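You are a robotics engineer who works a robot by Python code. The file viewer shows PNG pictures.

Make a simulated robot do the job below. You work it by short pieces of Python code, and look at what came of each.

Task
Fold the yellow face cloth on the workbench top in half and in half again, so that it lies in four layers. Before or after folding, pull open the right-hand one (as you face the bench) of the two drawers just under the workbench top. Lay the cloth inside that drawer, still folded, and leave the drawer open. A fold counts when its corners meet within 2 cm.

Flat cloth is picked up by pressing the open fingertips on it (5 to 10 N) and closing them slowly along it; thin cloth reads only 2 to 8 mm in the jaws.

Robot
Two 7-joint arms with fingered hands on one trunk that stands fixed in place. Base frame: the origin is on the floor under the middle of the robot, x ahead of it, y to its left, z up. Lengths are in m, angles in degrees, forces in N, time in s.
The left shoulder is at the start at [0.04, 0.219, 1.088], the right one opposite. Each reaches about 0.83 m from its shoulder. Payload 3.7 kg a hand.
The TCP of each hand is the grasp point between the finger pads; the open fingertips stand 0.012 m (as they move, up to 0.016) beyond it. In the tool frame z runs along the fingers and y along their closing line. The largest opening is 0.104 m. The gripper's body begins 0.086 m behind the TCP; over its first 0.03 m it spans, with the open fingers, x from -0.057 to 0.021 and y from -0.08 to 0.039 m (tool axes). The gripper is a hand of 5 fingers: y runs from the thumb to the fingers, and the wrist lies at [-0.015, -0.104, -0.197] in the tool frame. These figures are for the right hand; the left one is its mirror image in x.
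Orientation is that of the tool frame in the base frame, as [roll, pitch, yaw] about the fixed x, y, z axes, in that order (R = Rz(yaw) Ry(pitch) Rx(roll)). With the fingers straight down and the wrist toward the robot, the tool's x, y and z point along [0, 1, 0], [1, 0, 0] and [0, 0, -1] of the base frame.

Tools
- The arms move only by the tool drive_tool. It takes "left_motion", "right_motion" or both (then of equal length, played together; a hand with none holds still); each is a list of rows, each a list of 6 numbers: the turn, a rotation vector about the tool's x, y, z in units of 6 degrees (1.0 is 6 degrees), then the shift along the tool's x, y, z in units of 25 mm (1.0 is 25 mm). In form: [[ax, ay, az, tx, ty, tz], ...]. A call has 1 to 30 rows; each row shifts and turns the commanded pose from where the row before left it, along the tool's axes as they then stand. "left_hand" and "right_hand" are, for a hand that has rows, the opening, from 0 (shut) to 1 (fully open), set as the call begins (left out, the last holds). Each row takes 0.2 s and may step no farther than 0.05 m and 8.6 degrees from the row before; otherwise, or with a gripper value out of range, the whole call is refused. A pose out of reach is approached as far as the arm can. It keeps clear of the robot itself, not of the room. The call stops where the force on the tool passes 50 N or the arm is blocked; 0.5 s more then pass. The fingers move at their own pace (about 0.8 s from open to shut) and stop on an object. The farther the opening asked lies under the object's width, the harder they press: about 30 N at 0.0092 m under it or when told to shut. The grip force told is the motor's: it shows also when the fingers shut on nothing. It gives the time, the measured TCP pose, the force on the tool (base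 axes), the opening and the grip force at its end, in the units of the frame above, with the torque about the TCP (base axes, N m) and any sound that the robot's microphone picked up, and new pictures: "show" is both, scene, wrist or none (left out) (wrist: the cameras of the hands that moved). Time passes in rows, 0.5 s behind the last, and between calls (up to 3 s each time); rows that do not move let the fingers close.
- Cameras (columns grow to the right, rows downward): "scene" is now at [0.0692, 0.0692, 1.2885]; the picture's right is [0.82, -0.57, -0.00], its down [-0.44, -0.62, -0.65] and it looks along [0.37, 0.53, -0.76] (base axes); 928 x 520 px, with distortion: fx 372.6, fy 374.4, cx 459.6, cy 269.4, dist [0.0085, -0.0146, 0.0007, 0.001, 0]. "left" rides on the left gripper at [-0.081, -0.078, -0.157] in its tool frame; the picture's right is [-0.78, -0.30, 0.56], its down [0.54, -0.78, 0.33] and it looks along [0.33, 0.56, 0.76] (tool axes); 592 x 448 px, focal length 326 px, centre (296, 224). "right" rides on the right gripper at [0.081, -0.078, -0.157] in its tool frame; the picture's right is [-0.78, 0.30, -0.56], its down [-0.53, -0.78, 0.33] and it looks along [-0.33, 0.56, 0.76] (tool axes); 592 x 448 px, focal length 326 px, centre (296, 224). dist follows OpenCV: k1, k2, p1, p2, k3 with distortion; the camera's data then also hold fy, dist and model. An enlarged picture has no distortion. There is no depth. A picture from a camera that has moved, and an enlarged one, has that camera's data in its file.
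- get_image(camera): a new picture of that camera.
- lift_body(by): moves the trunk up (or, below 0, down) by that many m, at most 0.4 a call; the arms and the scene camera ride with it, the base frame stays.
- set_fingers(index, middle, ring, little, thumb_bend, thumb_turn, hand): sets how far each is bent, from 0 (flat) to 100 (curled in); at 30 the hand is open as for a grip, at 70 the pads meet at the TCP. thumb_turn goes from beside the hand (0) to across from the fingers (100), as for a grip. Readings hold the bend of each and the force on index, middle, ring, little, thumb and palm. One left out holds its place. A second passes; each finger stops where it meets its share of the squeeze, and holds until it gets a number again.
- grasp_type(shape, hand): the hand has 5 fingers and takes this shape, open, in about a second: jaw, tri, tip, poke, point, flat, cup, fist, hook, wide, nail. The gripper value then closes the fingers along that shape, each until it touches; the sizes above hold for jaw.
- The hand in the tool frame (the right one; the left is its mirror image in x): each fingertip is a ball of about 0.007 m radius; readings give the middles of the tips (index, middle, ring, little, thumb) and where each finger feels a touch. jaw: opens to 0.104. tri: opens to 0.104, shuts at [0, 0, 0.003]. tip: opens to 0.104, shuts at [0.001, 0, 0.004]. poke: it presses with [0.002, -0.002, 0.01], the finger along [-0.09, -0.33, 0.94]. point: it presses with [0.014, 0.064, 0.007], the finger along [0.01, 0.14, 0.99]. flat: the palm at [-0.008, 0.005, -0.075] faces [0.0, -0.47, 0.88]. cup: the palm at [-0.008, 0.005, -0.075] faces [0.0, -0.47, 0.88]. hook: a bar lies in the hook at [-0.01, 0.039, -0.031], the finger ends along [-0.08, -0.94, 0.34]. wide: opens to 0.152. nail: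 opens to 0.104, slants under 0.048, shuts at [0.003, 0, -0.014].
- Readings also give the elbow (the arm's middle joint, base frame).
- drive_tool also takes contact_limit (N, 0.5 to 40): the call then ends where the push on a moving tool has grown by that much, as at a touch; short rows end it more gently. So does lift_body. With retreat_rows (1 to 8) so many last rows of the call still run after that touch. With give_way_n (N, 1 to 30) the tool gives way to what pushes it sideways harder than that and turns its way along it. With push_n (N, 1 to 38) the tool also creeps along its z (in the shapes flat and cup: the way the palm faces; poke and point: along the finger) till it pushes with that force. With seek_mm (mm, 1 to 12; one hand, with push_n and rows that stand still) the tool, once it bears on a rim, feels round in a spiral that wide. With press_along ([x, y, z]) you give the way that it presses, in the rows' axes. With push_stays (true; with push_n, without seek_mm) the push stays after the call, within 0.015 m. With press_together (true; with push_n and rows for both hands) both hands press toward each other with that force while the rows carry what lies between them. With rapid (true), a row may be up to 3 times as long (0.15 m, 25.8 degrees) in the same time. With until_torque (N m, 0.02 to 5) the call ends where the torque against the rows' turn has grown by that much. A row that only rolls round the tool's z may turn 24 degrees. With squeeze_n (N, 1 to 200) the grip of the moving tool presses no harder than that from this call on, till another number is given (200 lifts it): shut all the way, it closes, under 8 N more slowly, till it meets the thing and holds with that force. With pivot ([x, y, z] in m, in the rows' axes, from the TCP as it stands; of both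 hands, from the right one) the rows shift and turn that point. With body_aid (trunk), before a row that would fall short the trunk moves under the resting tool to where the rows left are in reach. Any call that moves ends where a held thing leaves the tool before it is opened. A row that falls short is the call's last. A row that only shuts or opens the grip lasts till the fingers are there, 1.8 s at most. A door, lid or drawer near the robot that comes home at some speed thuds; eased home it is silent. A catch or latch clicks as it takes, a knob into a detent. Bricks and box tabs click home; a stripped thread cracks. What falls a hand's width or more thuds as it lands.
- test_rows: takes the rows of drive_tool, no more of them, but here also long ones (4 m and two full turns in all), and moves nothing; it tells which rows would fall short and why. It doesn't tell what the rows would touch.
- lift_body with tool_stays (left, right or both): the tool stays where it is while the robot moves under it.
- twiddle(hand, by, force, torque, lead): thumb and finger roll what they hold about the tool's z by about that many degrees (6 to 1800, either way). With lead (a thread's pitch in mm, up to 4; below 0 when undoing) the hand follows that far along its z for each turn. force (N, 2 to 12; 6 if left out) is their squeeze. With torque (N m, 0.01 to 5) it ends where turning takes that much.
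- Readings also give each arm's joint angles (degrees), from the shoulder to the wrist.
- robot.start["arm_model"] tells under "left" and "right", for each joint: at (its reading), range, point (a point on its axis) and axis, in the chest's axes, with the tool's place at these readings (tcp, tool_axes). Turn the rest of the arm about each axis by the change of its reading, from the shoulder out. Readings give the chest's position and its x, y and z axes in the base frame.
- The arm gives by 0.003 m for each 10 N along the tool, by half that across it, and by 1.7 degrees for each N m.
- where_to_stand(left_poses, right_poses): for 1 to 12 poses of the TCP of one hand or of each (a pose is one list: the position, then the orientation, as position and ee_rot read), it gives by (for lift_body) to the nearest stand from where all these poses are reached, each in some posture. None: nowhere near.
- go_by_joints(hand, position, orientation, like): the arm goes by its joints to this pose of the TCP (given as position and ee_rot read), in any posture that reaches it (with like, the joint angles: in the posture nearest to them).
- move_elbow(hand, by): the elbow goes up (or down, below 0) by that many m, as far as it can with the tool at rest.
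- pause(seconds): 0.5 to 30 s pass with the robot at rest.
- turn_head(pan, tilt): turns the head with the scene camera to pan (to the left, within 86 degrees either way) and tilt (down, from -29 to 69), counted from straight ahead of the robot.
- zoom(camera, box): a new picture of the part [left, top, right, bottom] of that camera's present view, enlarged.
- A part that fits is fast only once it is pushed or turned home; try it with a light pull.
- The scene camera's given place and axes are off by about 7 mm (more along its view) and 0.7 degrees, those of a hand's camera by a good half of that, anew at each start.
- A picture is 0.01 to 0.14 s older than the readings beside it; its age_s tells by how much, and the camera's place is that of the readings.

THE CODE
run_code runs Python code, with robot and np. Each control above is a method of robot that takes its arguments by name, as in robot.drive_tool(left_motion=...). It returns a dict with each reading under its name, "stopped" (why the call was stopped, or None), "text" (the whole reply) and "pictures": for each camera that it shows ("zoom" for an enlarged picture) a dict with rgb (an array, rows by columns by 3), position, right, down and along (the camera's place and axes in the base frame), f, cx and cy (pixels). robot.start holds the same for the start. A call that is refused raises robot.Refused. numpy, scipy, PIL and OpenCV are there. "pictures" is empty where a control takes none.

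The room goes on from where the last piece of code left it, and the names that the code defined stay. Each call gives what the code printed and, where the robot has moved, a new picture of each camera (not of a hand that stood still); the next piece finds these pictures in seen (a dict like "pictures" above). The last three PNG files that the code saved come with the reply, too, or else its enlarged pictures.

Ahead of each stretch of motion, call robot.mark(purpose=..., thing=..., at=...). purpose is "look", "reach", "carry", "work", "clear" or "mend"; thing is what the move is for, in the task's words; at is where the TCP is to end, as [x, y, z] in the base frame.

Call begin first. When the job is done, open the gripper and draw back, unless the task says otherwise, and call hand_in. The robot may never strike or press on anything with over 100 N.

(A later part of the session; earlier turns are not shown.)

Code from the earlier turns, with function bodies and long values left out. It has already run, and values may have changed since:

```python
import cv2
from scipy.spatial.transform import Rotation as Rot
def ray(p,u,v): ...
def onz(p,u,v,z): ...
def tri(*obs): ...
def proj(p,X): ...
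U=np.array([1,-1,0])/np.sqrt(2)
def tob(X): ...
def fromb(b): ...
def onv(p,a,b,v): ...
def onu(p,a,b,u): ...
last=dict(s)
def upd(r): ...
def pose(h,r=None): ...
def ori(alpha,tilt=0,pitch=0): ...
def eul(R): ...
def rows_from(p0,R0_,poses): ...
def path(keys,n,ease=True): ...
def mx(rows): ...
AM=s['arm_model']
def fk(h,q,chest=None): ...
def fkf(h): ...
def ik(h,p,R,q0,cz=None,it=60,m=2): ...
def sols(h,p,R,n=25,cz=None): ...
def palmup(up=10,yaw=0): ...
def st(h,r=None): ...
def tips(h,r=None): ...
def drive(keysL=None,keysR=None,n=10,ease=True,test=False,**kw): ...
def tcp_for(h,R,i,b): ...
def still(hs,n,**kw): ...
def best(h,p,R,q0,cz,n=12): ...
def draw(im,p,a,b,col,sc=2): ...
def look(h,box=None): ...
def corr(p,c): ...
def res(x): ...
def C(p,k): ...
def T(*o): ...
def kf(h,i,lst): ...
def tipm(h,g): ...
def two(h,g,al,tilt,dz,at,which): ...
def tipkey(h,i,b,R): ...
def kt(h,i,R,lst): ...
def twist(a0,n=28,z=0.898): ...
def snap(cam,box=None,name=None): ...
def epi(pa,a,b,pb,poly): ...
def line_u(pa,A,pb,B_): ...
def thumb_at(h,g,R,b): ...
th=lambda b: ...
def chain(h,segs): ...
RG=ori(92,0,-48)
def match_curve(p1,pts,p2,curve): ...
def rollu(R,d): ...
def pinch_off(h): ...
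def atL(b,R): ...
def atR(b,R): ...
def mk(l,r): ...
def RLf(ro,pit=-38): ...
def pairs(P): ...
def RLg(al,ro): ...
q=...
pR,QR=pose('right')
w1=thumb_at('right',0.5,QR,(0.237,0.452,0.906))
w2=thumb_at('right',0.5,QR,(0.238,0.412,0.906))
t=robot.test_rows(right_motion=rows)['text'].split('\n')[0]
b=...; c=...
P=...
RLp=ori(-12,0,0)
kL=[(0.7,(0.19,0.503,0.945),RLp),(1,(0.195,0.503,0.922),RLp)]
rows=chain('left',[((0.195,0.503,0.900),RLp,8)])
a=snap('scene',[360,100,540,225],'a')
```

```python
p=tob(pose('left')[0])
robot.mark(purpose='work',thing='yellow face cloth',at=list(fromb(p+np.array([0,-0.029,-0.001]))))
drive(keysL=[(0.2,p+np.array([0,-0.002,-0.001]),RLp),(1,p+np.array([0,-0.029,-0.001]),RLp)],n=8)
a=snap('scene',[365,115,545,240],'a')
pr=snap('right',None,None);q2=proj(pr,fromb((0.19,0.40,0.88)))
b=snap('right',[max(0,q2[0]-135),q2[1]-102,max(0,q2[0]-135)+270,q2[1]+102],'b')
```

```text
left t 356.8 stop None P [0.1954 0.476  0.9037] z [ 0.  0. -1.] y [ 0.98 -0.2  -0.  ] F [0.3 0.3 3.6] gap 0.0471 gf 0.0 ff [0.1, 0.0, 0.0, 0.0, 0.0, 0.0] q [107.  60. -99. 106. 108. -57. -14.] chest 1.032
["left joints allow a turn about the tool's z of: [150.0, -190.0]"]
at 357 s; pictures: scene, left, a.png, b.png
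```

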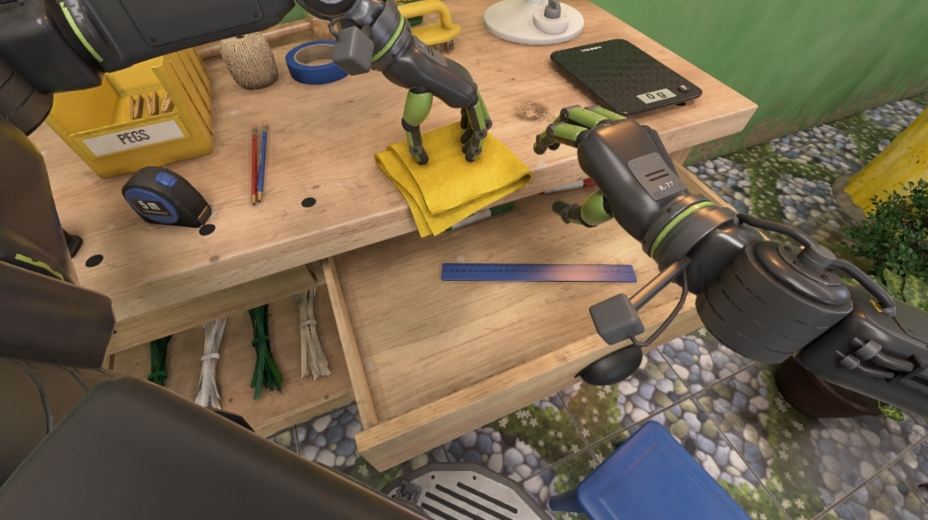

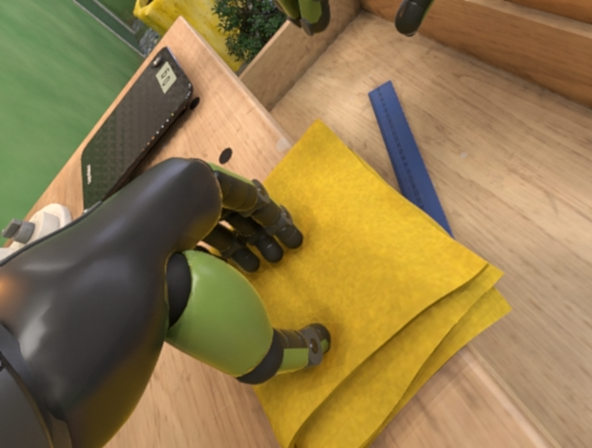

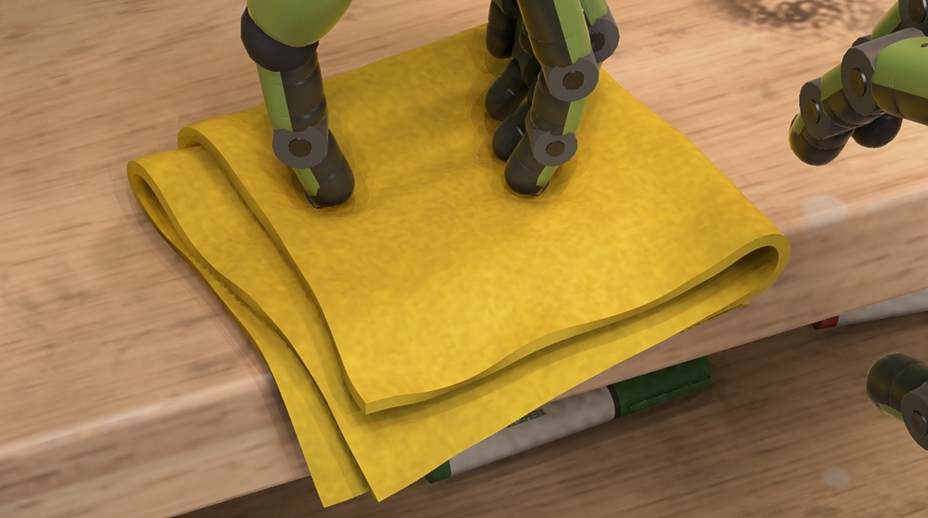

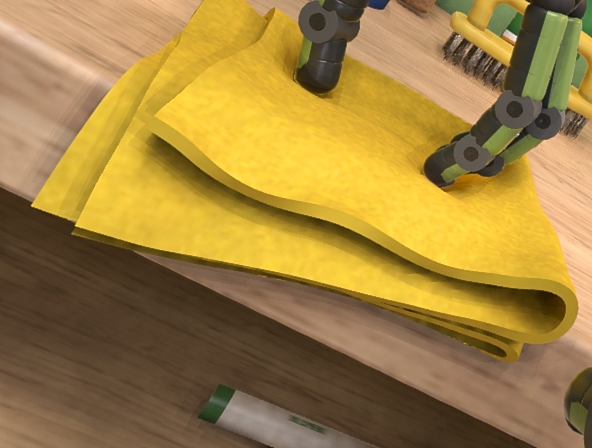

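```python
P=dict(Bb=T((a,365,407),(b,151,120))[0],Tb=T((a,378,501),(b,76,227))[0],Ta=T((a,324,506),(b,33,206))[0]);pairs(P)
print('Tb edge');match_curve(a,[(430,473),(480,445),(540,411),(620,373)],b,[(76,227),(130,240),(200,255),(270,270),(340,287),(420,307),(500,332)])
p=tob(pose('left')[0])
park=(0.03,0.56,1.03);RP=ori(-20,0,-5)
robot.mark(purpose='clear',thing='yellow face cloth',at=list(fromb(park)))
rows=chain('left',[(p+np.array([0,0,0.012]),RLp,1),(p+np.array([-0.003,0.002,0.04]),RLp,1),((0.13,0.52,1.0),ori(-16,0,-2),3),(park,RP,4)])
print(robot.test_rows(left_motion=rows)['text'].split('\n')[0])
r=upd(robot.drive_tool(left_motion=rows,left_hand=0.48));st('left')
if r['stopped']:
    drive(keysL=[(0.45,(0.13,0.52,1.0),ori(-16,0,-2)),(1,park,RP)],n=8)
print(tob(np.array(last['left_elbow'])))
a=snap('scene',[365,115,545,240],'a')
b=snap('right',[max(0,q2[0]-135),q2[1]-102,max(0,q2[0]-135)+270,q2[1]+102],'b')
```

```text
Bb [0.1433 0.3948 0.8898]
Tb [0.1434 0.3893 0.8548]
Ta [0.129  0.3992 0.8484]
Bb-Tb 0.6/3.5, Bb-Ta 1.5/4.4, Tb-Ta 1.7/1.9
Tb edge
(430, 473) [0.1615 0.3913 0.8584] 0.0
(480, 445) [0.1783 0.3917 0.8634] 0.0001
(540, 411) [0.1989 0.3932 0.8686] 0.0
(620, 373) [0.2248 0.3915 0.8765] 0.0001
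every row is in reach
left t 359.9 stop None P [0.0305 0.5585 1.031 ] z [ 0.08 -0.03 -1.  ] y [ 0.93 -0.35  0.08] F [ 0.6 -0.1 -0.1] gap 0.0502 gf 0.1 ff [0.0, 0.1, 0.1, 0.0, 0.0, 0.0] q [119.  76. -90.  87. 128. -90. -45.] chest 1.0306
[-0.2803  0.4591  1.0792]
at 360 s; pictures: scene, left, a.png, b.png
```

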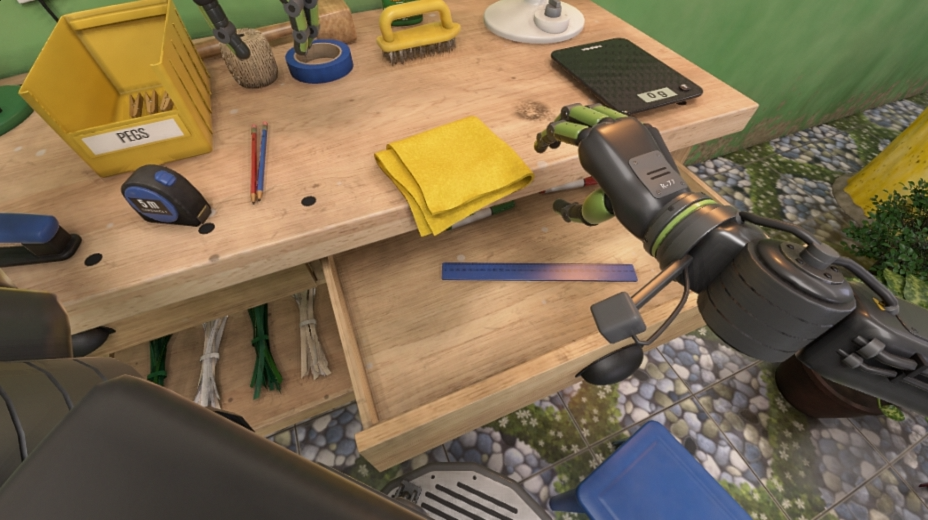

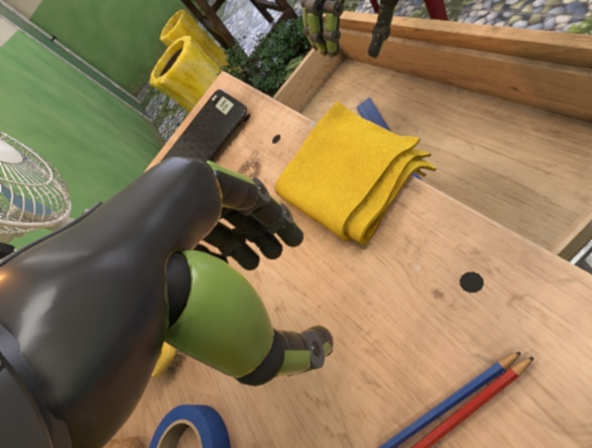

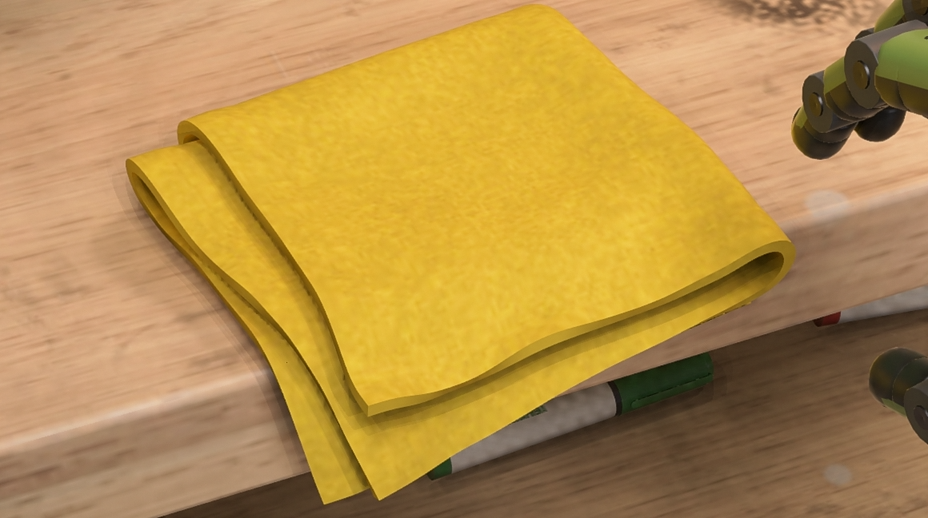

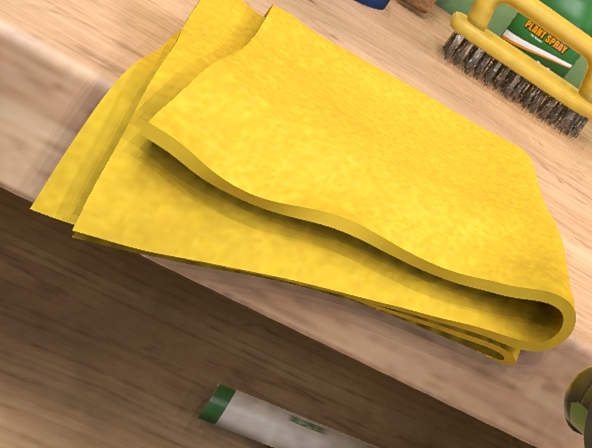

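```python
c=snap('left',[370,110,470,186],'c')
b=snap('right',[30,215,280,404],'b')
```

```text
at 360 s; pictures: c.png, b.png
```

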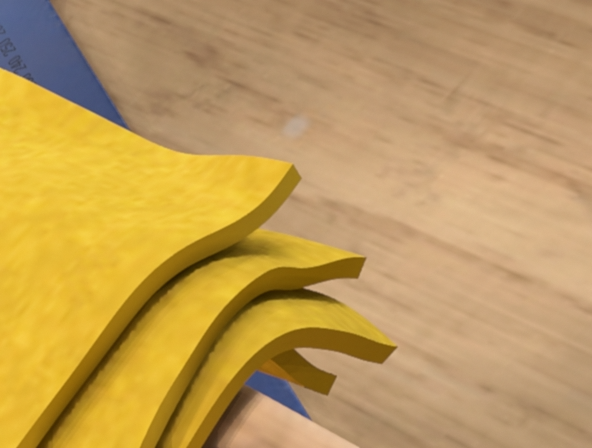

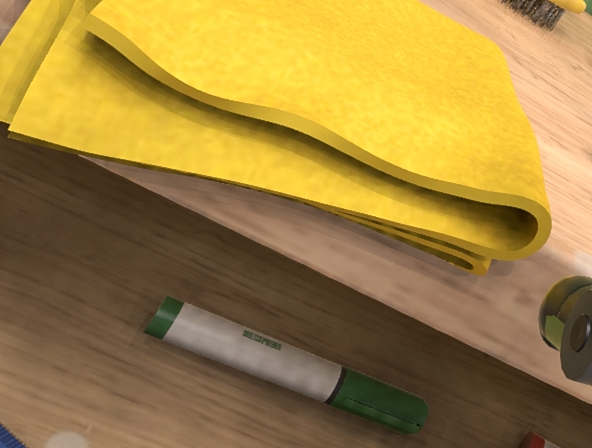

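```python
def onu(p,x,y,u):
    o,d=ray(p,x,y);return tob(o+d*(u-o@U)/(d@U))
print('Ba',onu(c,332,385,0.139),'Ta',onu(c,393,354,0.129),'Tb',onu(c,364,267,0.1434))
def tiltY(R,d): return R@Rot.from_euler('y',d,degrees=True).as_matrix()
RGc=ori(72,0,-48)
qR=np.array(last['right_joint angles'],float);print(qR)
def run_ik(keys,qq,n=4,show=True):
    p0,Q0=keys[0];worst=0
    for b_,R_ in keys[1:]:
        ang=np.degrees(np.linalg.norm(cv2.Rodrigues(Q0.T@R_)[0]))
        for p_,Rr in path([(0,fromb(p0),Q0),(1,fromb(b_),R_)],max(n,int(ang/6)),False):
            qq,e,Pj=ik('right',p_,Rr,qq);worst=max(worst,e)
        if show: print('  ',np.round(b_,3),round(worst,4),qq.round(),'elb',tob(Pj[3]).round(2),'wr',tob(Pj[5]).round(2))
        p0,Q0=b_,R_;worst=0
    return qq
pR,QR=pose('right')
for sg in (1,-1): print(sg,tob(tiltY(ori(0,0,45),sg*25)[:,0]).round(2),tob(tiltY(ori(0,0,45),sg*25)[:,2]).round(2))
```

```text
Ba [0.139  0.4091 0.8411] Ta [0.129  0.4004 0.8477] Tb [0.1434 0.3896 0.8531]
[ 72.6  40.1 -79.6 133.3   4.5 -46.   73.7]
1 [0.3  0.91 0.3 ] [-0.64  0.42 -0.64]
-1 [-0.3   0.91 -0.3 ] [-0.64 -0.42 -0.64]
at 360 s; pictures: none, as the robot has not moved
```

```python
RGc=ori(76,0,-48)
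def TT(al,pit,t=21): return tiltY(ori(al,0,pit),t)
keys=[(tob(pR),QR),(thumb_at('right',0.85,RGc,(0.228,0.375,0.85)),RGc),(thumb_at('right',0.85,RGc,(0.228,0.409,0.852)),RGc),(thumb_at('right',0.85,RGc,(0.163,0.409,0.868)),RGc),((0.165,0.415,0.905),RGc),
((0.18,0.425,0.99),TT(72,-35,10)),((0.195,0.435,1.085),TT(65,-20)),((0.14,0.33,1.07),TT(45,0)),((0.09,0.32,0.96),TT(25,20)),((0.06,0.32,0.90),TT(0,45)),((0.165,0.32,0.84),TT(0,45)),((0.225,0.32,0.752),TT(0,45)),((0.28,0.32,0.775),TT(0,45))]
qq=run_ik(keys,qR.copy())
print(AM['right']['range'])
```

```text
[0.236 0.407 0.889] 0.0 [ 63.  16. -84. 122. -14. -72.  76.] elb [0.43 0.02 0.89] wr [0.2  0.19 0.94]
   [0.236 0.441 0.891] 0.0001 [ 64.  13. -83. 114. -13. -69.  76.] elb [0.42 0.04 0.9 ] wr [0.2  0.23 0.95]
   [0.171 0.441 0.907] 0.0 [ 65.   2. -84. 114. -14. -79.  74.] elb [0.38 0.08 0.9 ] wr [0.13 0.23 0.96]
   [0.165 0.415 0.905] 0.0001 [ 63.   3. -85. 120. -15. -83.  74.] elb [0.38 0.07 0.89] wr [0.13 0.2  0.96]
   [0.18  0.425 0.99 ] 0.0 [ 73.   1. -65. 116.  17. -86.  66.] elb [0.39 0.1  0.95] wr [0.17 0.22 1.09]
   [0.195 0.435 1.085] 0.0 [ 85.  -5. -47.  99.  40. -94.  63.] elb [0.37 0.13 1.01] wr [0.2  0.25 1.22]
   [0.14 0.33 1.07] 0.0001 [ 102.   -4.  -56.  107.   68. -113.  108.] elb [0.37 0.11 1.11] wr [0.13 0.2  1.25]
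   [0.09 0.32 0.96] 0.0 [  92.  -10.  -66.  108.   73. -113.  141.] elb [0.35 0.14 1.05] wr [0.09 0.23 1.16]
   [0.06 0.32 0.9 ] 0.0 [  76.   -8.  -67.  112.   71. -107.  170.] elb [0.35 0.13 0.96] wr [0.11 0.24 1.1 ]
   [0.165 0.32  0.84 ] 0.0 [ 69.  10. -68. 114.  67. -99. 153.] elb [0.42 0.06 0.92] wr [0.22 0.24 1.04]
   [0.225 0.32  0.752] 0.0 [ 61.  20. -73. 110.  60. -88. 141.] elb [ 0.44 -0.    0.89] wr [0.28 0.24 0.95]
   [0.28  0.32  0.775] 0.0 [ 63.  25. -69. 107.  66. -88. 133.] elb [ 0.45 -0.02  0.91] wr [0.33 0.24 0.98]
[[-66.0, 170.0], [-23.0, 147.0], [-147.0, 147.0], [2.0, 144.0], [-164.0, 164.0], [-115.0, 115.0], [-172.0, 172.0]]
at 360 s; pictures: none, as the robot has not moved
```

```python
RGc=ori(78,0,-48)
pre=thumb_at('right',1.0,RGc,(0.232,0.368,0.848))
robot.mark(purpose='reach',thing='yellow face cloth',at=list(fromb((0.165,0.415,0.903))))
drive(keysR=[(1,pre,RGc)],n=7,right_hand=1.0)
print(tips('right'),tob(np.array(last['right_elbow'])))
if last['right_elbow'][2]>0.83:
    g1=tcp_for('right',RGc,4,(0.230,0.4085,0.849))
    g2=tcp_for('right',RGc,4,(0.226,0.409,0.866))
    r=upd(robot.drive_tool(right_motion=chain('right',[(g1,RGc,5),(g2,RGc,3)]),contact_limit=4));st('right');print(tips('right'),tob(np.array(last['right_elbow'])))
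a=snap('scene',[365,115,545,240],'a')
b=snap('right',[60,200,388,448],'b')
c=snap('left',[340,90,480,196],'c')
```

```text
right t 361.7 stop None P [0.2388 0.4058 0.8935] z [ 0.16  0.73 -0.67] y [0.14 0.66 0.74] F [ 0.6  0.4 -0.5] gap 0.0965 gf 0.1 ff [0.1, 0.0, 0.0, 0.0, 0.1, 0.0] q [ 63.  19. -83. 123. -13. -69.  76.] chest 1.0322
["right joints allow a turn about the tool's z of: [80.0, -160.0]"]
[[0.2422 0.4478 0.9351]
 [0.2589 0.4456 0.9345]
 [0.274  0.4392 0.9379]
 [0.2859 0.4207 0.9477]
 [0.231  0.3693 0.848 ]] [0.4351 0.0077 0.8977]
right t 364.5 stop None P [0.2347 0.4451 0.9115] z [ 0.16  0.73 -0.67] y [0.14 0.66 0.74] F [ 0.7  0.3 -0.5] gap 0.0965 gf 0.1 ff [0.0, 0.0, 0.0, 0.1, 0.0, 0.0] q [ 67.  13. -81. 115.  -9. -67.  74.] chest 1.0319
[[0.2381 0.4871 0.9531]
 [0.2548 0.4849 0.9525]
 [0.2699 0.4785 0.9559]
 [0.2818 0.46   0.9657]
 [0.2265 0.4063 0.8655]] [0.4255 0.0421 0.9111]
at 366 s; pictures: scene, right, a.png, b.png, c.png
```

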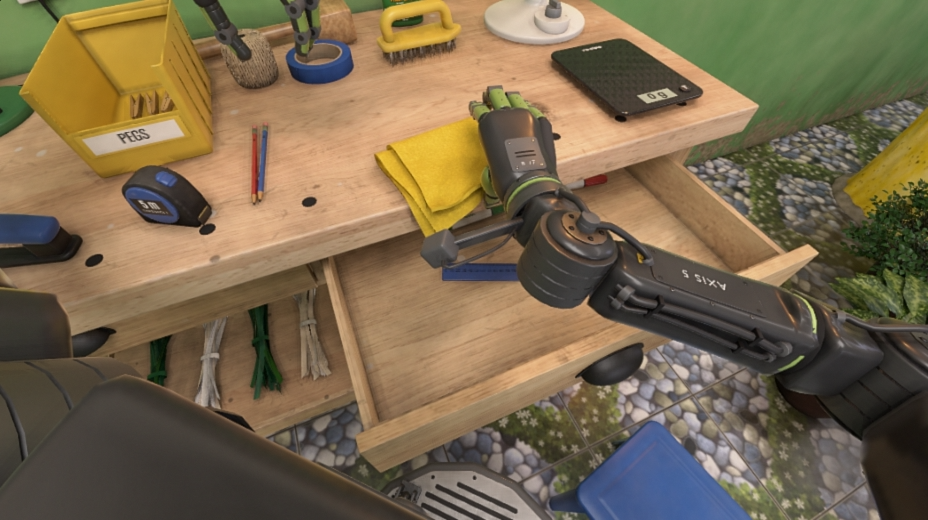

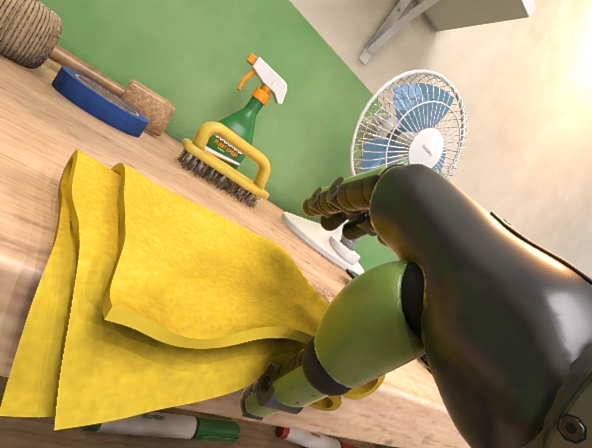

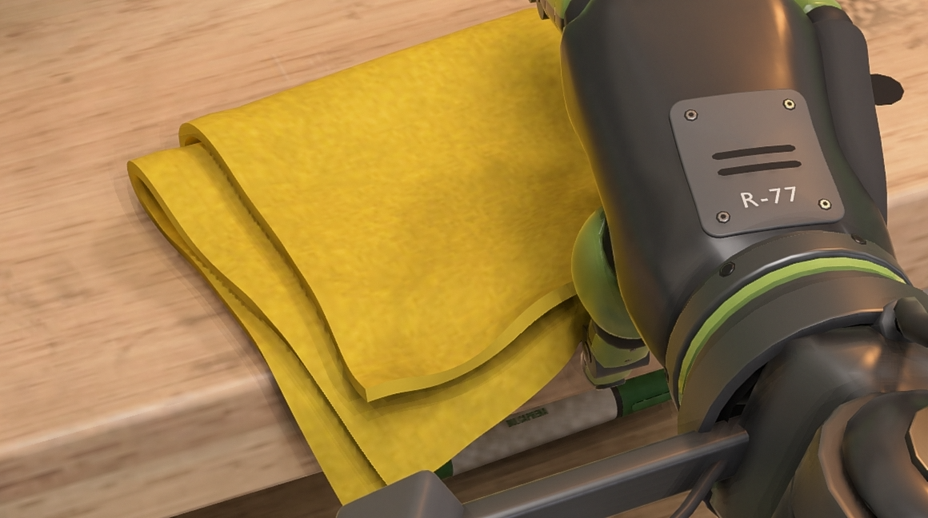

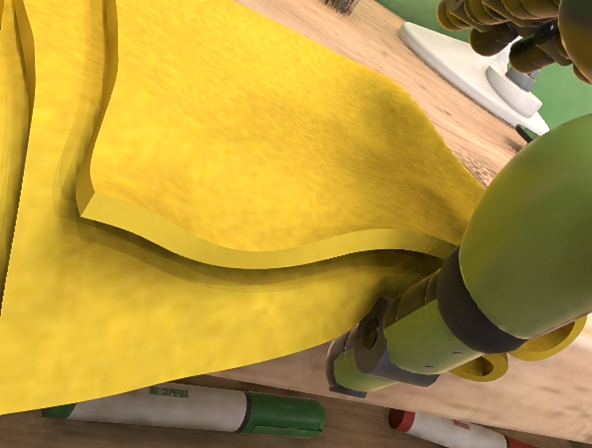

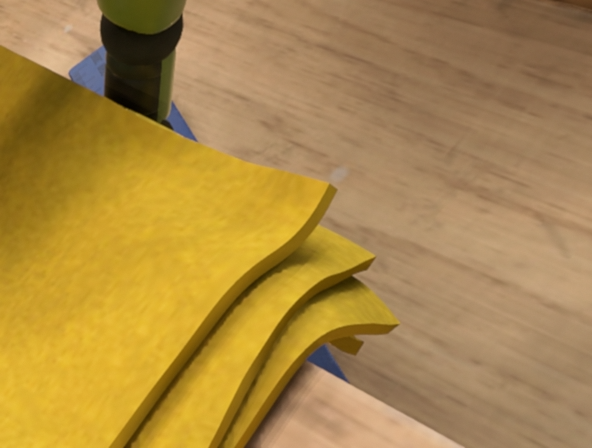

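```python
RGf=ori(80,0,-62)
g1=tcp_for('right',RGf,4,(0.224,0.409,0.866))
g2=tcp_for('right',RGf,4,(0.192,0.4095,0.867))
rows=chain('right',[(g1,RGf,3),(g2,RGf,5)])
t=robot.test_rows(right_motion=rows)['text'].split('\n')[0];print(t)
if t.startswith('every'):
    r=upd(robot.drive_tool(right_motion=rows,contact_limit=4));st('right');print(tips('right')[4],tob(np.array(last['right_elbow'])))
a=snap('scene',[365,115,545,240],'a')
b=snap('right',[60,200,388,448],'b')
c=snap('left',[340,90,480,196],'c')
```

```text
every row is in reach
right t 370.5 stop None P [0.1978 0.4353 0.9227] z [ 0.16  0.87 -0.47] y [0.08 0.46 0.88] F [ 0.4 -0.6 -0.3] gap 0.0965 gf 0.0 ff [0.1, 0.1, 0.0, 0.0, 0.2, 0.0] q [ 59.  11. -85. 116. -33. -65.  81.] chest 1.0325
[0.1934 0.4086 0.8684] [0.4043 0.035  0.8718]
at 372 s; pictures: scene, right, a.png, b.png, c.png
```

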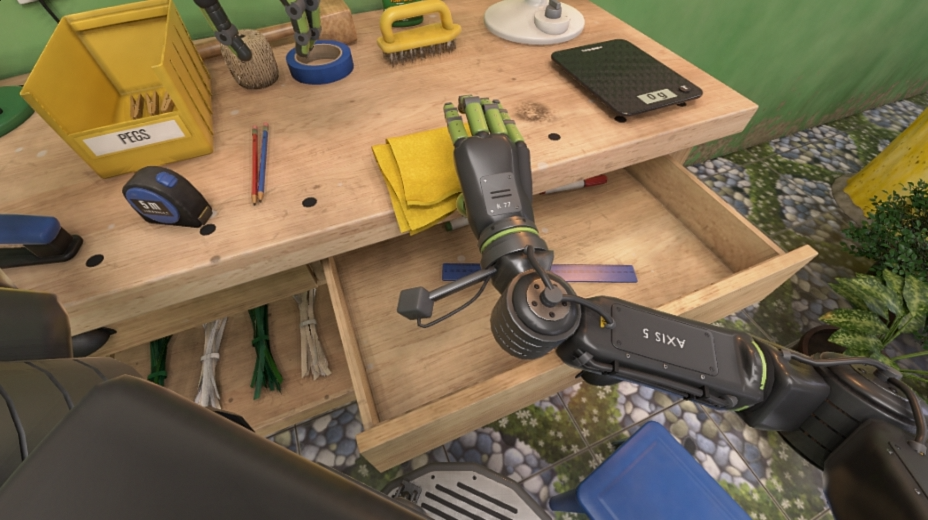

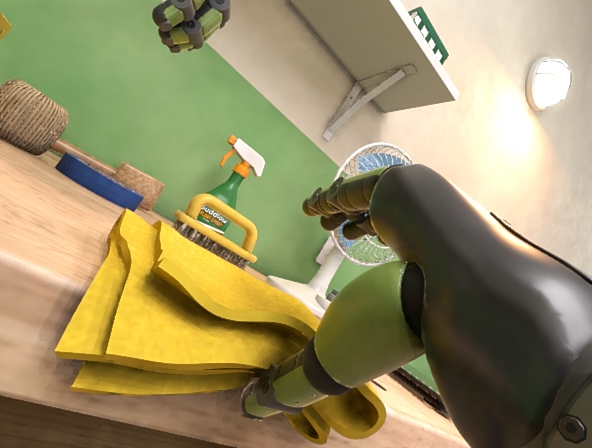

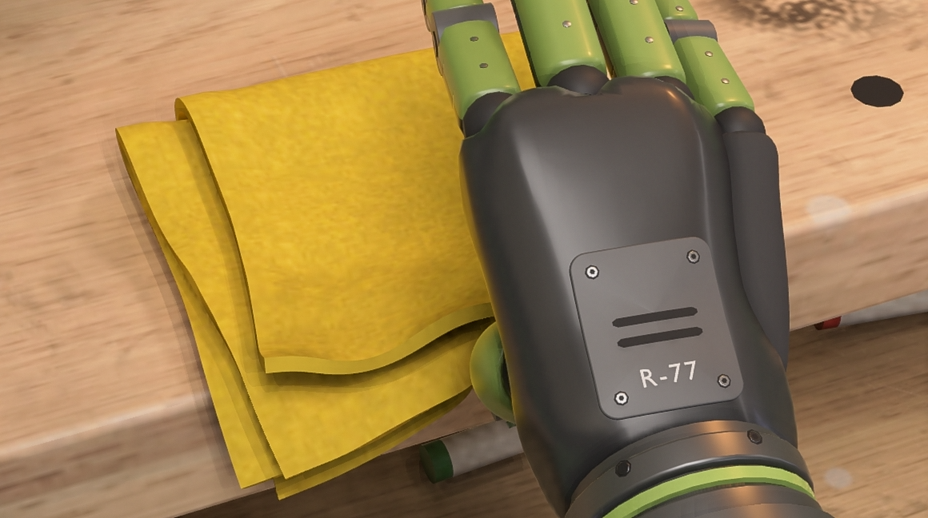

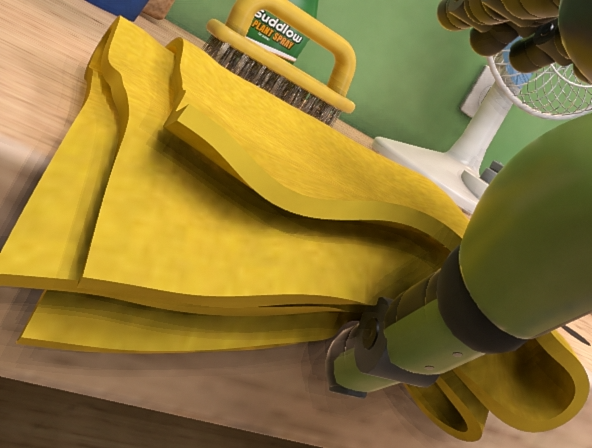

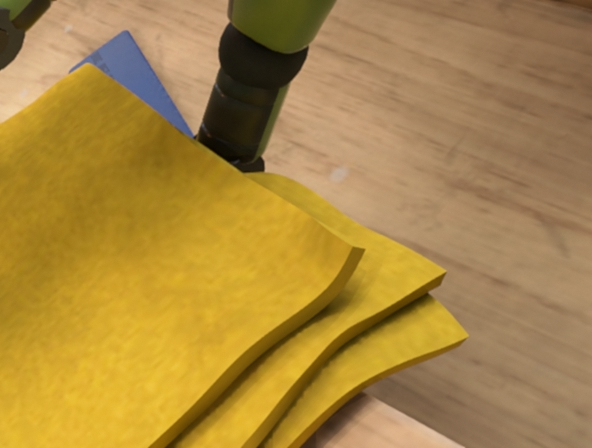

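```python
P=dict(Bb=T((a,266,364),(b,172,125),(c,357,248))[0],Tb=T((a,283,476),(b,82,283),(c,445,277))[0],Ta=T((a,241,486),(c,467,340))[0],Ba=T((a,279,497),(b,20,341))[0]);pairs(P)
print('Ba edge');match_curve(a,[(330,474),(380,449),(430,422),(465,400)],b,[(20,343),(100,349),(180,351),(260,344),(320,328),(360,313)])
print('Tb edge');match_curve(a,[(330,457),(380,432),(430,403),(465,390)],b,[(82,283),(160,293),(240,298),(300,295),(375,302)])
print('Bb edge');match_curve(a,[(330,370),(380,362),(430,333),(485,310)],b,[(172,125),(220,160),(270,200),(320,210),(390,213),(455,243)])
full=snap('scene',None,None)
print('far B',tob(onz(a,178,100,0.90)),'far T',tob(onz(a,118,130,0.893)))
pl=snap('left',None,'l')
print('tubes',tob(onz(b,585,395,0.905)),tob(onz(b,485,425,0.885)))
```

```text
Bb [0.1183 0.4074 0.9042]
Tb [0.1155 0.3927 0.8749]
Ta [0.1041 0.4014 0.8669]
Ba [0.1148 0.4012 0.8576]
Bb-Tb 1.5/3.3, Bb-Ta 1.5/4.0, Bb-Ba 0.7/4.7, Tb-Ta 1.4/1.6, Tb-Ba 0.9/1.9, Ta-Ba 1.1/1.4
Ba edge
(330, 474) [0.1316 0.4015 0.8605] 0.0
(380, 449) [0.1477 0.4003 0.8661] 0.0
(430, 422) [0.1618 0.394  0.8781] 0.0
(465, 400) [0.1714 0.3921 0.8859] 0.0009
Tb edge
(330, 457) [0.1299 0.3929 0.8773] 0.0
(380, 432) [0.1455 0.3923 0.882 ] 0.0
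(430, 403) [0.1616 0.3931 0.8869] 0.0
(465, 390) [0.1717 0.3907 0.8905] 0.0001
Bb edge
(330, 370) [0.1359 0.4046 0.8994] 0.0
(380, 362) [0.1498 0.4012 0.9003] 0.0
(430, 333) [0.1655 0.4015 0.9055] 0.0
(485, 310) [0.1828 0.4024 0.9075] 0.0001
far B [0.1318 0.5439 0.9   ] far T [0.1105 0.5457 0.893 ]
tubes [0.1827 0.3443 0.905 ] [0.1913 0.3656 0.885 ]
at 374 s; pictures: l.png
```

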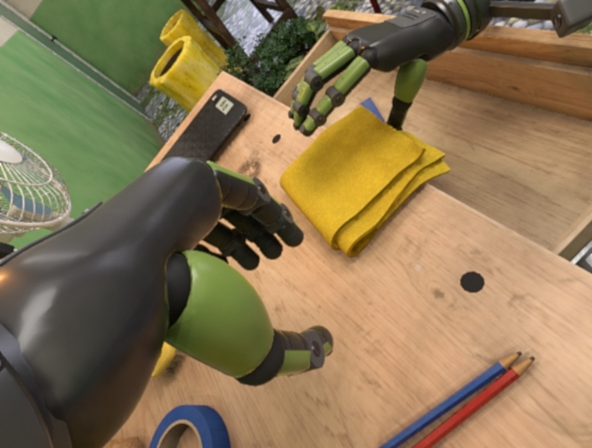

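```python
RLp=ori(-6,0,0)
kL=[(0.7,(0.18,0.525,0.955),RLp),(1,(0.19,0.516,0.922),RLp)]
rows=rows_from(*pose('left'),path([(0,*pose('left'))]+[(t,fromb(b_),R) for t,b_,R in kL],9,True))
t=robot.test_rows(left_motion=rows)['text'].split('\n')[0];print(t,last['left_bend'])
if t.startswith('every'):
    robot.mark(purpose='mend',thing='yellow face cloth',at=list(fromb((0.19,0.516,0.905))))
    upd(robot.set_fingers(hand='left',index=52,middle=52,ring=52,little=52,thumb_bend=52,thumb_turn=100))
    drive(keysL=kL,n=9)
    r=upd(robot.drive_tool(left_motion=chain('left',[((0.19,0.516,0.900),RLp,8)]),contact_limit=3));st('left');print(tips('left'));st('right');print(tips('right'))
```

```text
every row is in reach [51.0, 50.0, 51.0, 51.0, 50.0, 100.0]
left t 379.8 stop None P [0.1907 0.5147 0.9213] z [ 0.   -0.01 -1.  ] y [ 0.99 -0.11  0.  ] F [0.1 0.1 0.1] gap 0.0476 gf 0.0 ff [0.1, 0.1, 0.0, 0.0, 0.1, 0.1] q [108.  60. -98.  99. 109. -60. -15.] chest 1.0326
["left joints allow a turn about the tool's z of: [140.0, -200.0]"]
left t 382.2 stop stopped in row 8 (left hand): the force on the tool changed by as much as was asked; the commanded pose now lies on the row's line, as far along as the tool got P [0.1894 0.5185 0.9058] z [ 0.  0. -1.] y [ 1.  -0.1 -0. ] F [ 0.4 -0.1  1.7] gap 0.0473 gf 0.0 ff [0.0, 0.0, 0.1, 0.0, 0.1, 0.0] q [106.  61. -98. 100. 107. -58. -14.] chest 1.0326
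[[0.2201 0.5094 0.9013]
 [0.2208 0.5273 0.9017]
 [0.2229 0.5426 0.9059]
 [0.2257 0.5584 0.9181]
 [0.1583 0.5213 0.903 ]]
right t 382.2 stop stopped in row 8 (left hand): the force on the tool changed by as much as was asked; the commanded pose now lies on the row's line, as far along as the tool got P [0.1966 0.436  0.9221] z [ 0.15  0.87 -0.47] y [0.08 0.46 0.88] F [-0.6 -0.9  0.6] gap 0.0965 gf 0.1 ff [0.0, 0.1, 0.0, 0.0, 0.1, 0.0] q [ 59.  11. -85. 116. -33. -65.  81.] chest 1.0326
[[0.1962 0.4667 0.9727]
 [0.213  0.4653 0.9725]
 [0.2282 0.4587 0.9751]
 [0.2404 0.4388 0.9808]
 [0.1922 0.4093 0.8678]]
at 382 s; pictures: scene, left
```

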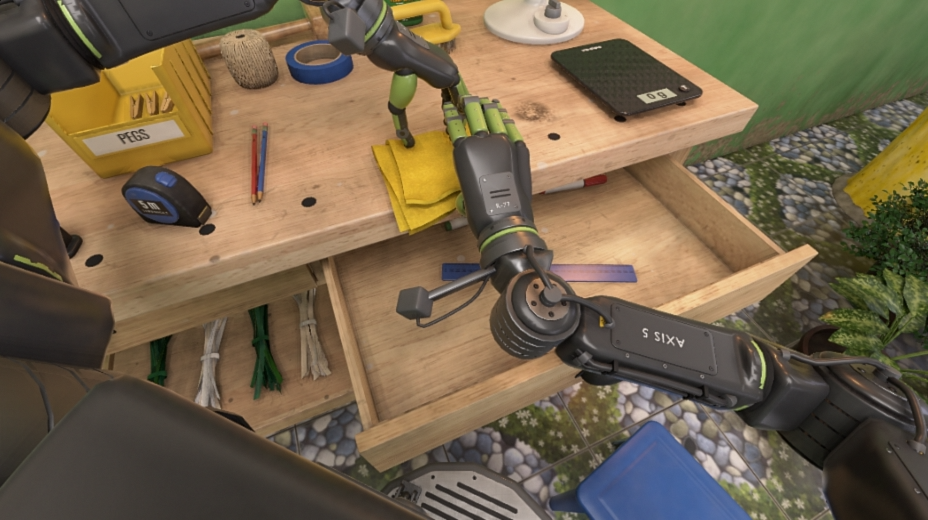

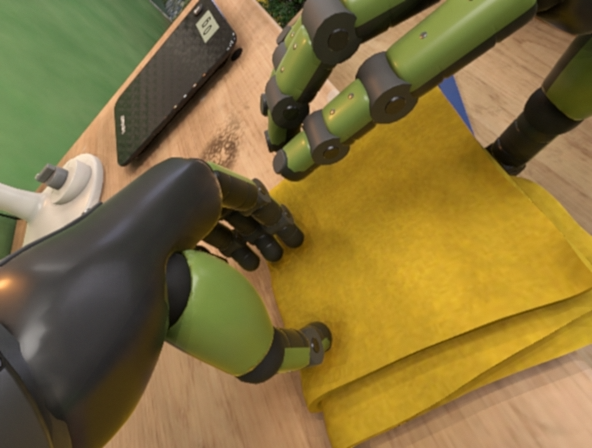

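```python
p=tob(pose('left')[0])
g2=tcp_for('right',RGf,4,(0.162,0.4095,0.866))
rl=chain('left',[(p+np.array([0,0,-0.0015]),RLp,1),(p+np.array([0,0,-0.0015]),RLp,6)])
rr=chain('right',[(tob(pose('right')[0]),RGf,1),(g2,RGf,6)])
t=robot.test_rows(left_motion=rl,right_motion=rr)['text'].split('\n')[0];print(t)
if t.startswith('every'):
    r=upd(robot.drive_tool(left_motion=rl,right_motion=rr));st('left');st('right');print(tips('right')[4],tob(np.array(last['right_elbow'])))
a=snap('scene',[350,115,530,240],'a')
b=snap('right',[60,200,388,448],'b')
```

```text
every row is in reach
left t 386.4 stop None P [0.1894 0.5184 0.9035] z [ 0.  0. -1.] y [ 0.99 -0.11  0.  ] F [-0.   0.1  3.3] gap 0.0472 gf 0.1 ff [0.0, 0.0, 0.0, 0.0, 0.0, 0.0] q [106.  61. -98. 100. 107. -58. -15.] chest 1.0326
right t 386.4 stop None P [0.1667 0.4369 0.9191] z [ 0.16  0.87 -0.47] y [0.08 0.46 0.88] F [ 0.5 -0.6  0.5] gap 0.0965 gf 0.0 ff [0.0, 0.0, 0.0, 0.0, 0.1, 0.1] q [ 57.   6. -86. 116. -35. -68.  79.] chest 1.0326
[0.1623 0.4101 0.8648] [0.3848 0.0502 0.8598]
at 388 s; pictures: scene, right, a.png, b.png
```

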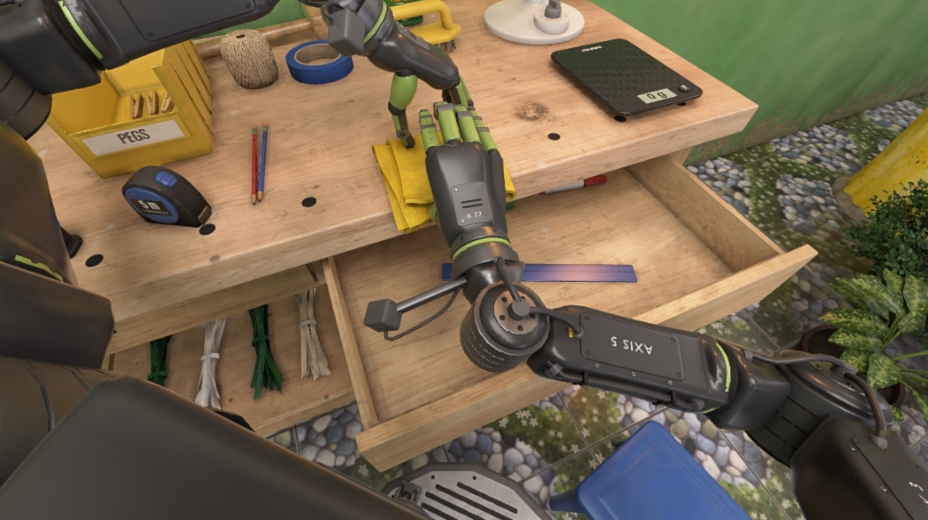

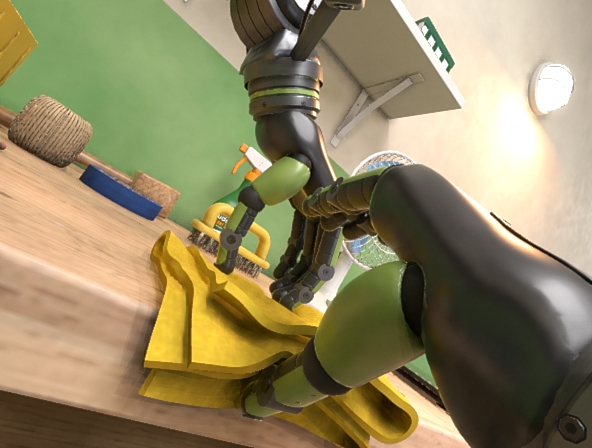

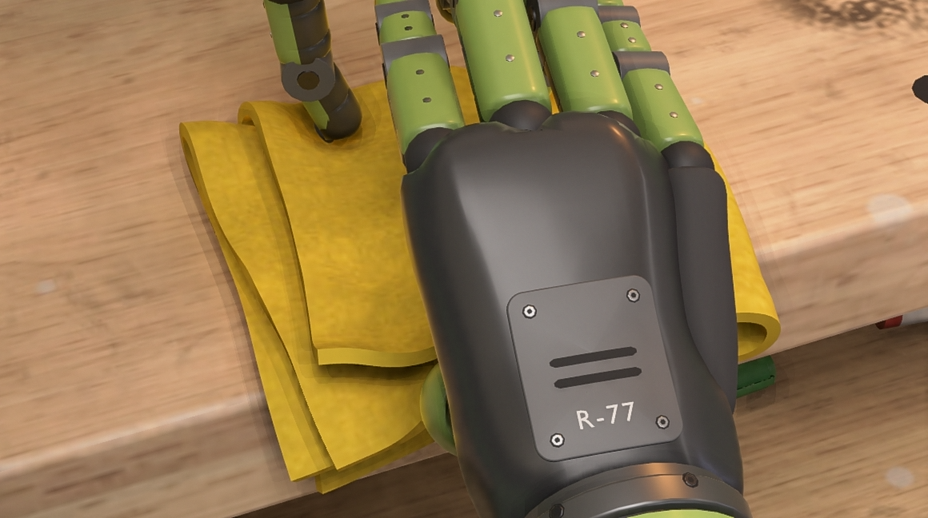

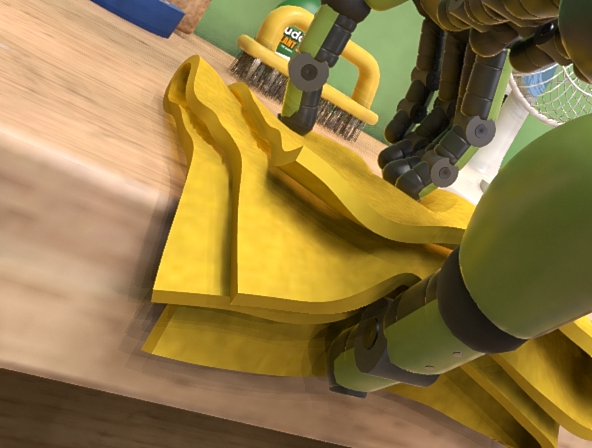

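```python
upd(robot.move_elbow(hand='right',by=0.06));print(tob(np.array(last['right_elbow'])))
RGm=ori(80,0,-54)
k1=thumb_at('right',0.85,RGm,(0.158,0.385,0.862))
k2=thumb_at('right',0.75,RGm,(0.142,0.375,0.846))
rows=chain('right',[(k1,RGm,4),(k2,RGm,3)])
t=robot.test_rows(right_motion=rows)['text'].split('\n')[0];print(t)
if t.startswith('every'):
    r=upd(robot.drive_tool(right_motion=rows,right_hand=0.75));st('right');print(tips('right'),tob(np.array(last['right_elbow'])))
a=snap('scene',[350,130,510,240],'a')
b=snap('right',[100,200,400,427],'b')
```

```text
[0.4031 0.0742 0.9176]
every row is in reach
right t 392.7 stop None P [0.1464 0.3988 0.8852] z [ 0.14  0.79 -0.59] y [0.1  0.58 0.81] F [-0.8 -0.  -0.8] gap 0.0802 gf 0.0 ff [0.0, 0.1, 0.0, 0.0, 0.1, 0.0] q [ 67.   6. -98. 122. -25. -82.  86.] chest 1.0318
[[0.1468 0.4303 0.9204]
 [0.1631 0.4269 0.9203]
 [0.1784 0.4205 0.9234]
 [0.1915 0.4083 0.9324]
 [0.142  0.3736 0.846 ]] [0.3962 0.0715 0.9056]
at 393 s; pictures: scene, right, a.png, b.png
```

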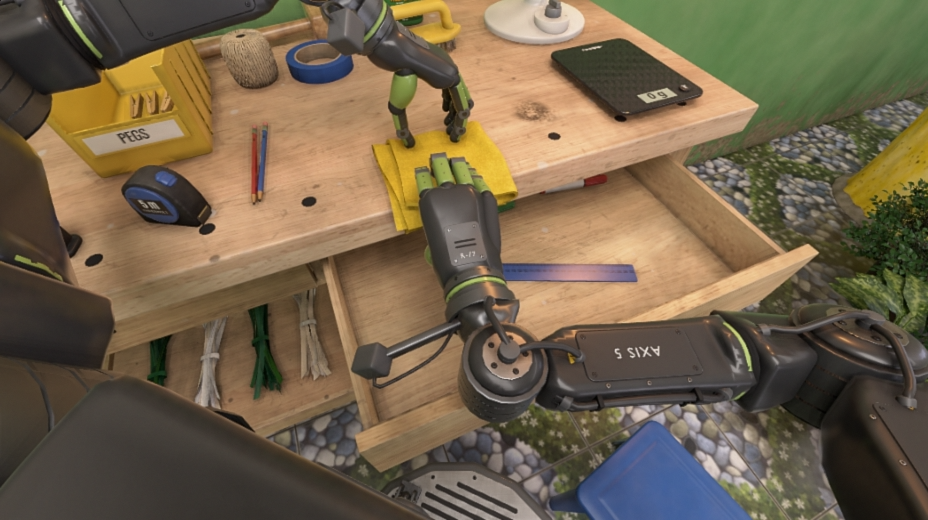

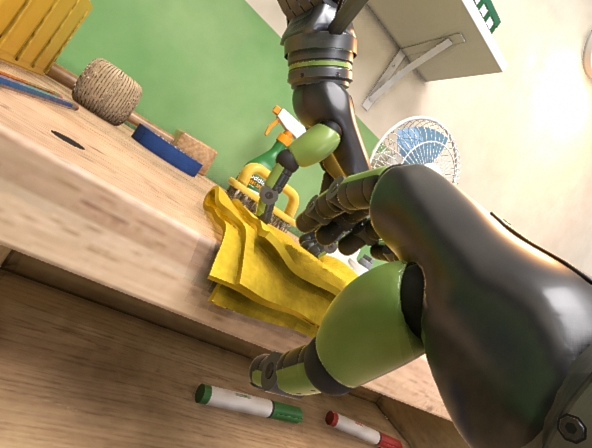

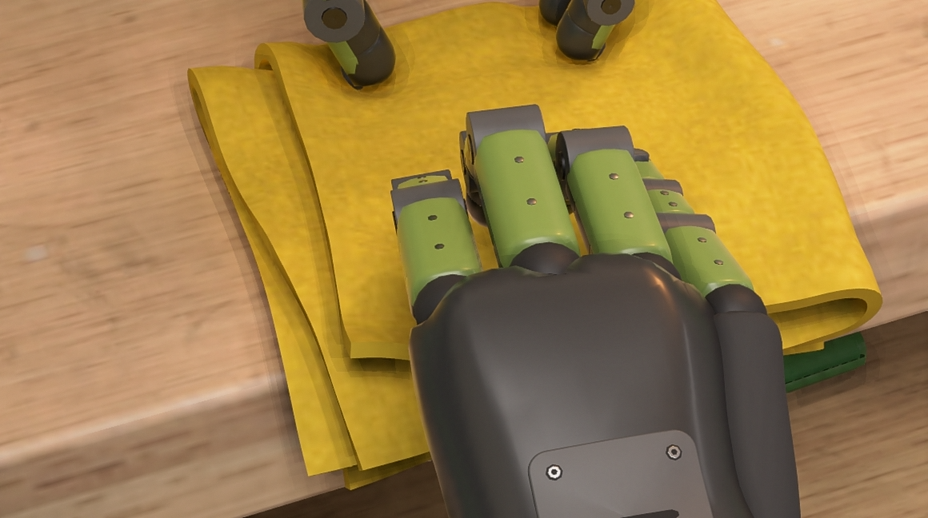

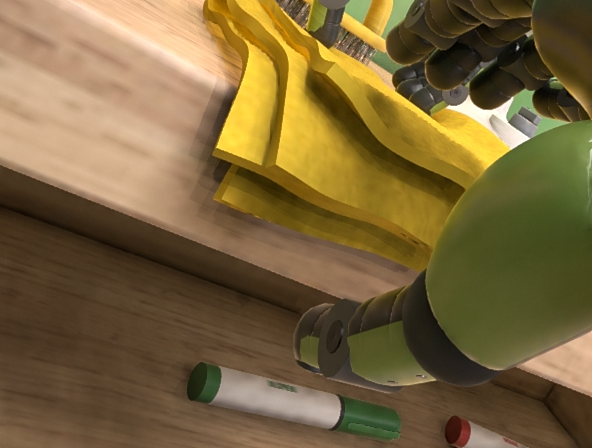

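```python
P=dict(Bb=T((a,351,349),(b,318,68))[0],Tb=T((a,361,470),(b,269,166))[0],Ta=T((a,308,475),(b,215,153))[0],Ba=T((a,349,487),(b,216,198))[0]);pairs(P)
match_curve(a,[(390,473),(425,461)],b,[(216,199),(270,222),(340,243),(415,269)])
b3=snap('right',[190,240,330,346],'b3')
# bench front lower edge from two scene/right rays
s0=snap('scene',None,None);r0=snap('right',None,None)
for x,y in [(0,242),(100,275),(200,316),(290,355)]:
    print([onv(r0,x,y,v).round(4) for v in (0.419,0.423)])
```

```text
Bb [0.1172 0.4143 0.8972]
Tb [0.1125 0.3977 0.8706]
Ta [0.1007 0.4058 0.8652]
Ba [0.1108 0.4097 0.8524]
Bb-Tb 1.7/3.2, Bb-Ta 1.9/3.7, Bb-Ba 0.8/4.5, Tb-Ta 1.4/1.5, Tb-Ba 1.2/2.2, Ta-Ba 1.1/1.7
(390, 473) [0.123  0.4099 0.8524] 0.0
(425, 461) [0.1331 0.4098 0.853 ] 0.0
[array([0.0175, 0.419 , 0.8354]), array([0.0171, 0.423 , 0.8335])]
[array([0.0582, 0.419 , 0.8385]), array([0.0587, 0.423 , 0.8367])]
[array([0.1152, 0.419 , 0.8383]), array([0.117 , 0.423 , 0.8365])]
[array([0.1876, 0.419 , 0.8367]), array([0.1911, 0.423 , 0.8349])]
at 393 s; pictures: b3.png
```

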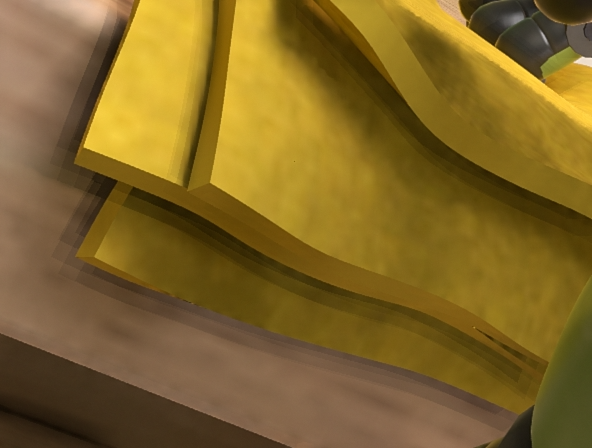

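```python
RGm=ori(82,0,-58)
k2=tcp_for('right',RGm,4,(0.232,0.378,0.846))
rows=chain('right',[(k2,RGm,6)])
t=robot.test_rows(right_motion=rows)['text'].split('\n')[0];print(t)
if t.startswith('every'):
    r=upd(robot.drive_tool(right_motion=rows));st('right');print(tips('right'),tob(np.array(last['right_elbow'])))
a=snap('scene',[370,130,550,250],'a')
b=snap('right',[60,140,380,382],'b')
```

```text
every row is in reach
right t 394.5 stop None P [0.2352 0.4004 0.8864] z [ 0.11  0.84 -0.53] y [0.08 0.53 0.85] F [-0.6  0.4  0.3] gap 0.0802 gf 0.0 ff [0.0, 0.0, 0.0, 0.0, 0.1, 0.0] q [ 69.  22. -98. 122. -31. -65.  95.] chest 1.0307
[[0.2342 0.4293 0.9238]
 [0.2506 0.4265 0.9236]
 [0.2661 0.4204 0.9263]
 [0.2796 0.4081 0.9346]
 [0.232  0.3779 0.8455]] [ 0.4528 -0.0018  0.9225]
at 394 s; pictures: scene, right, a.png, b.png
```

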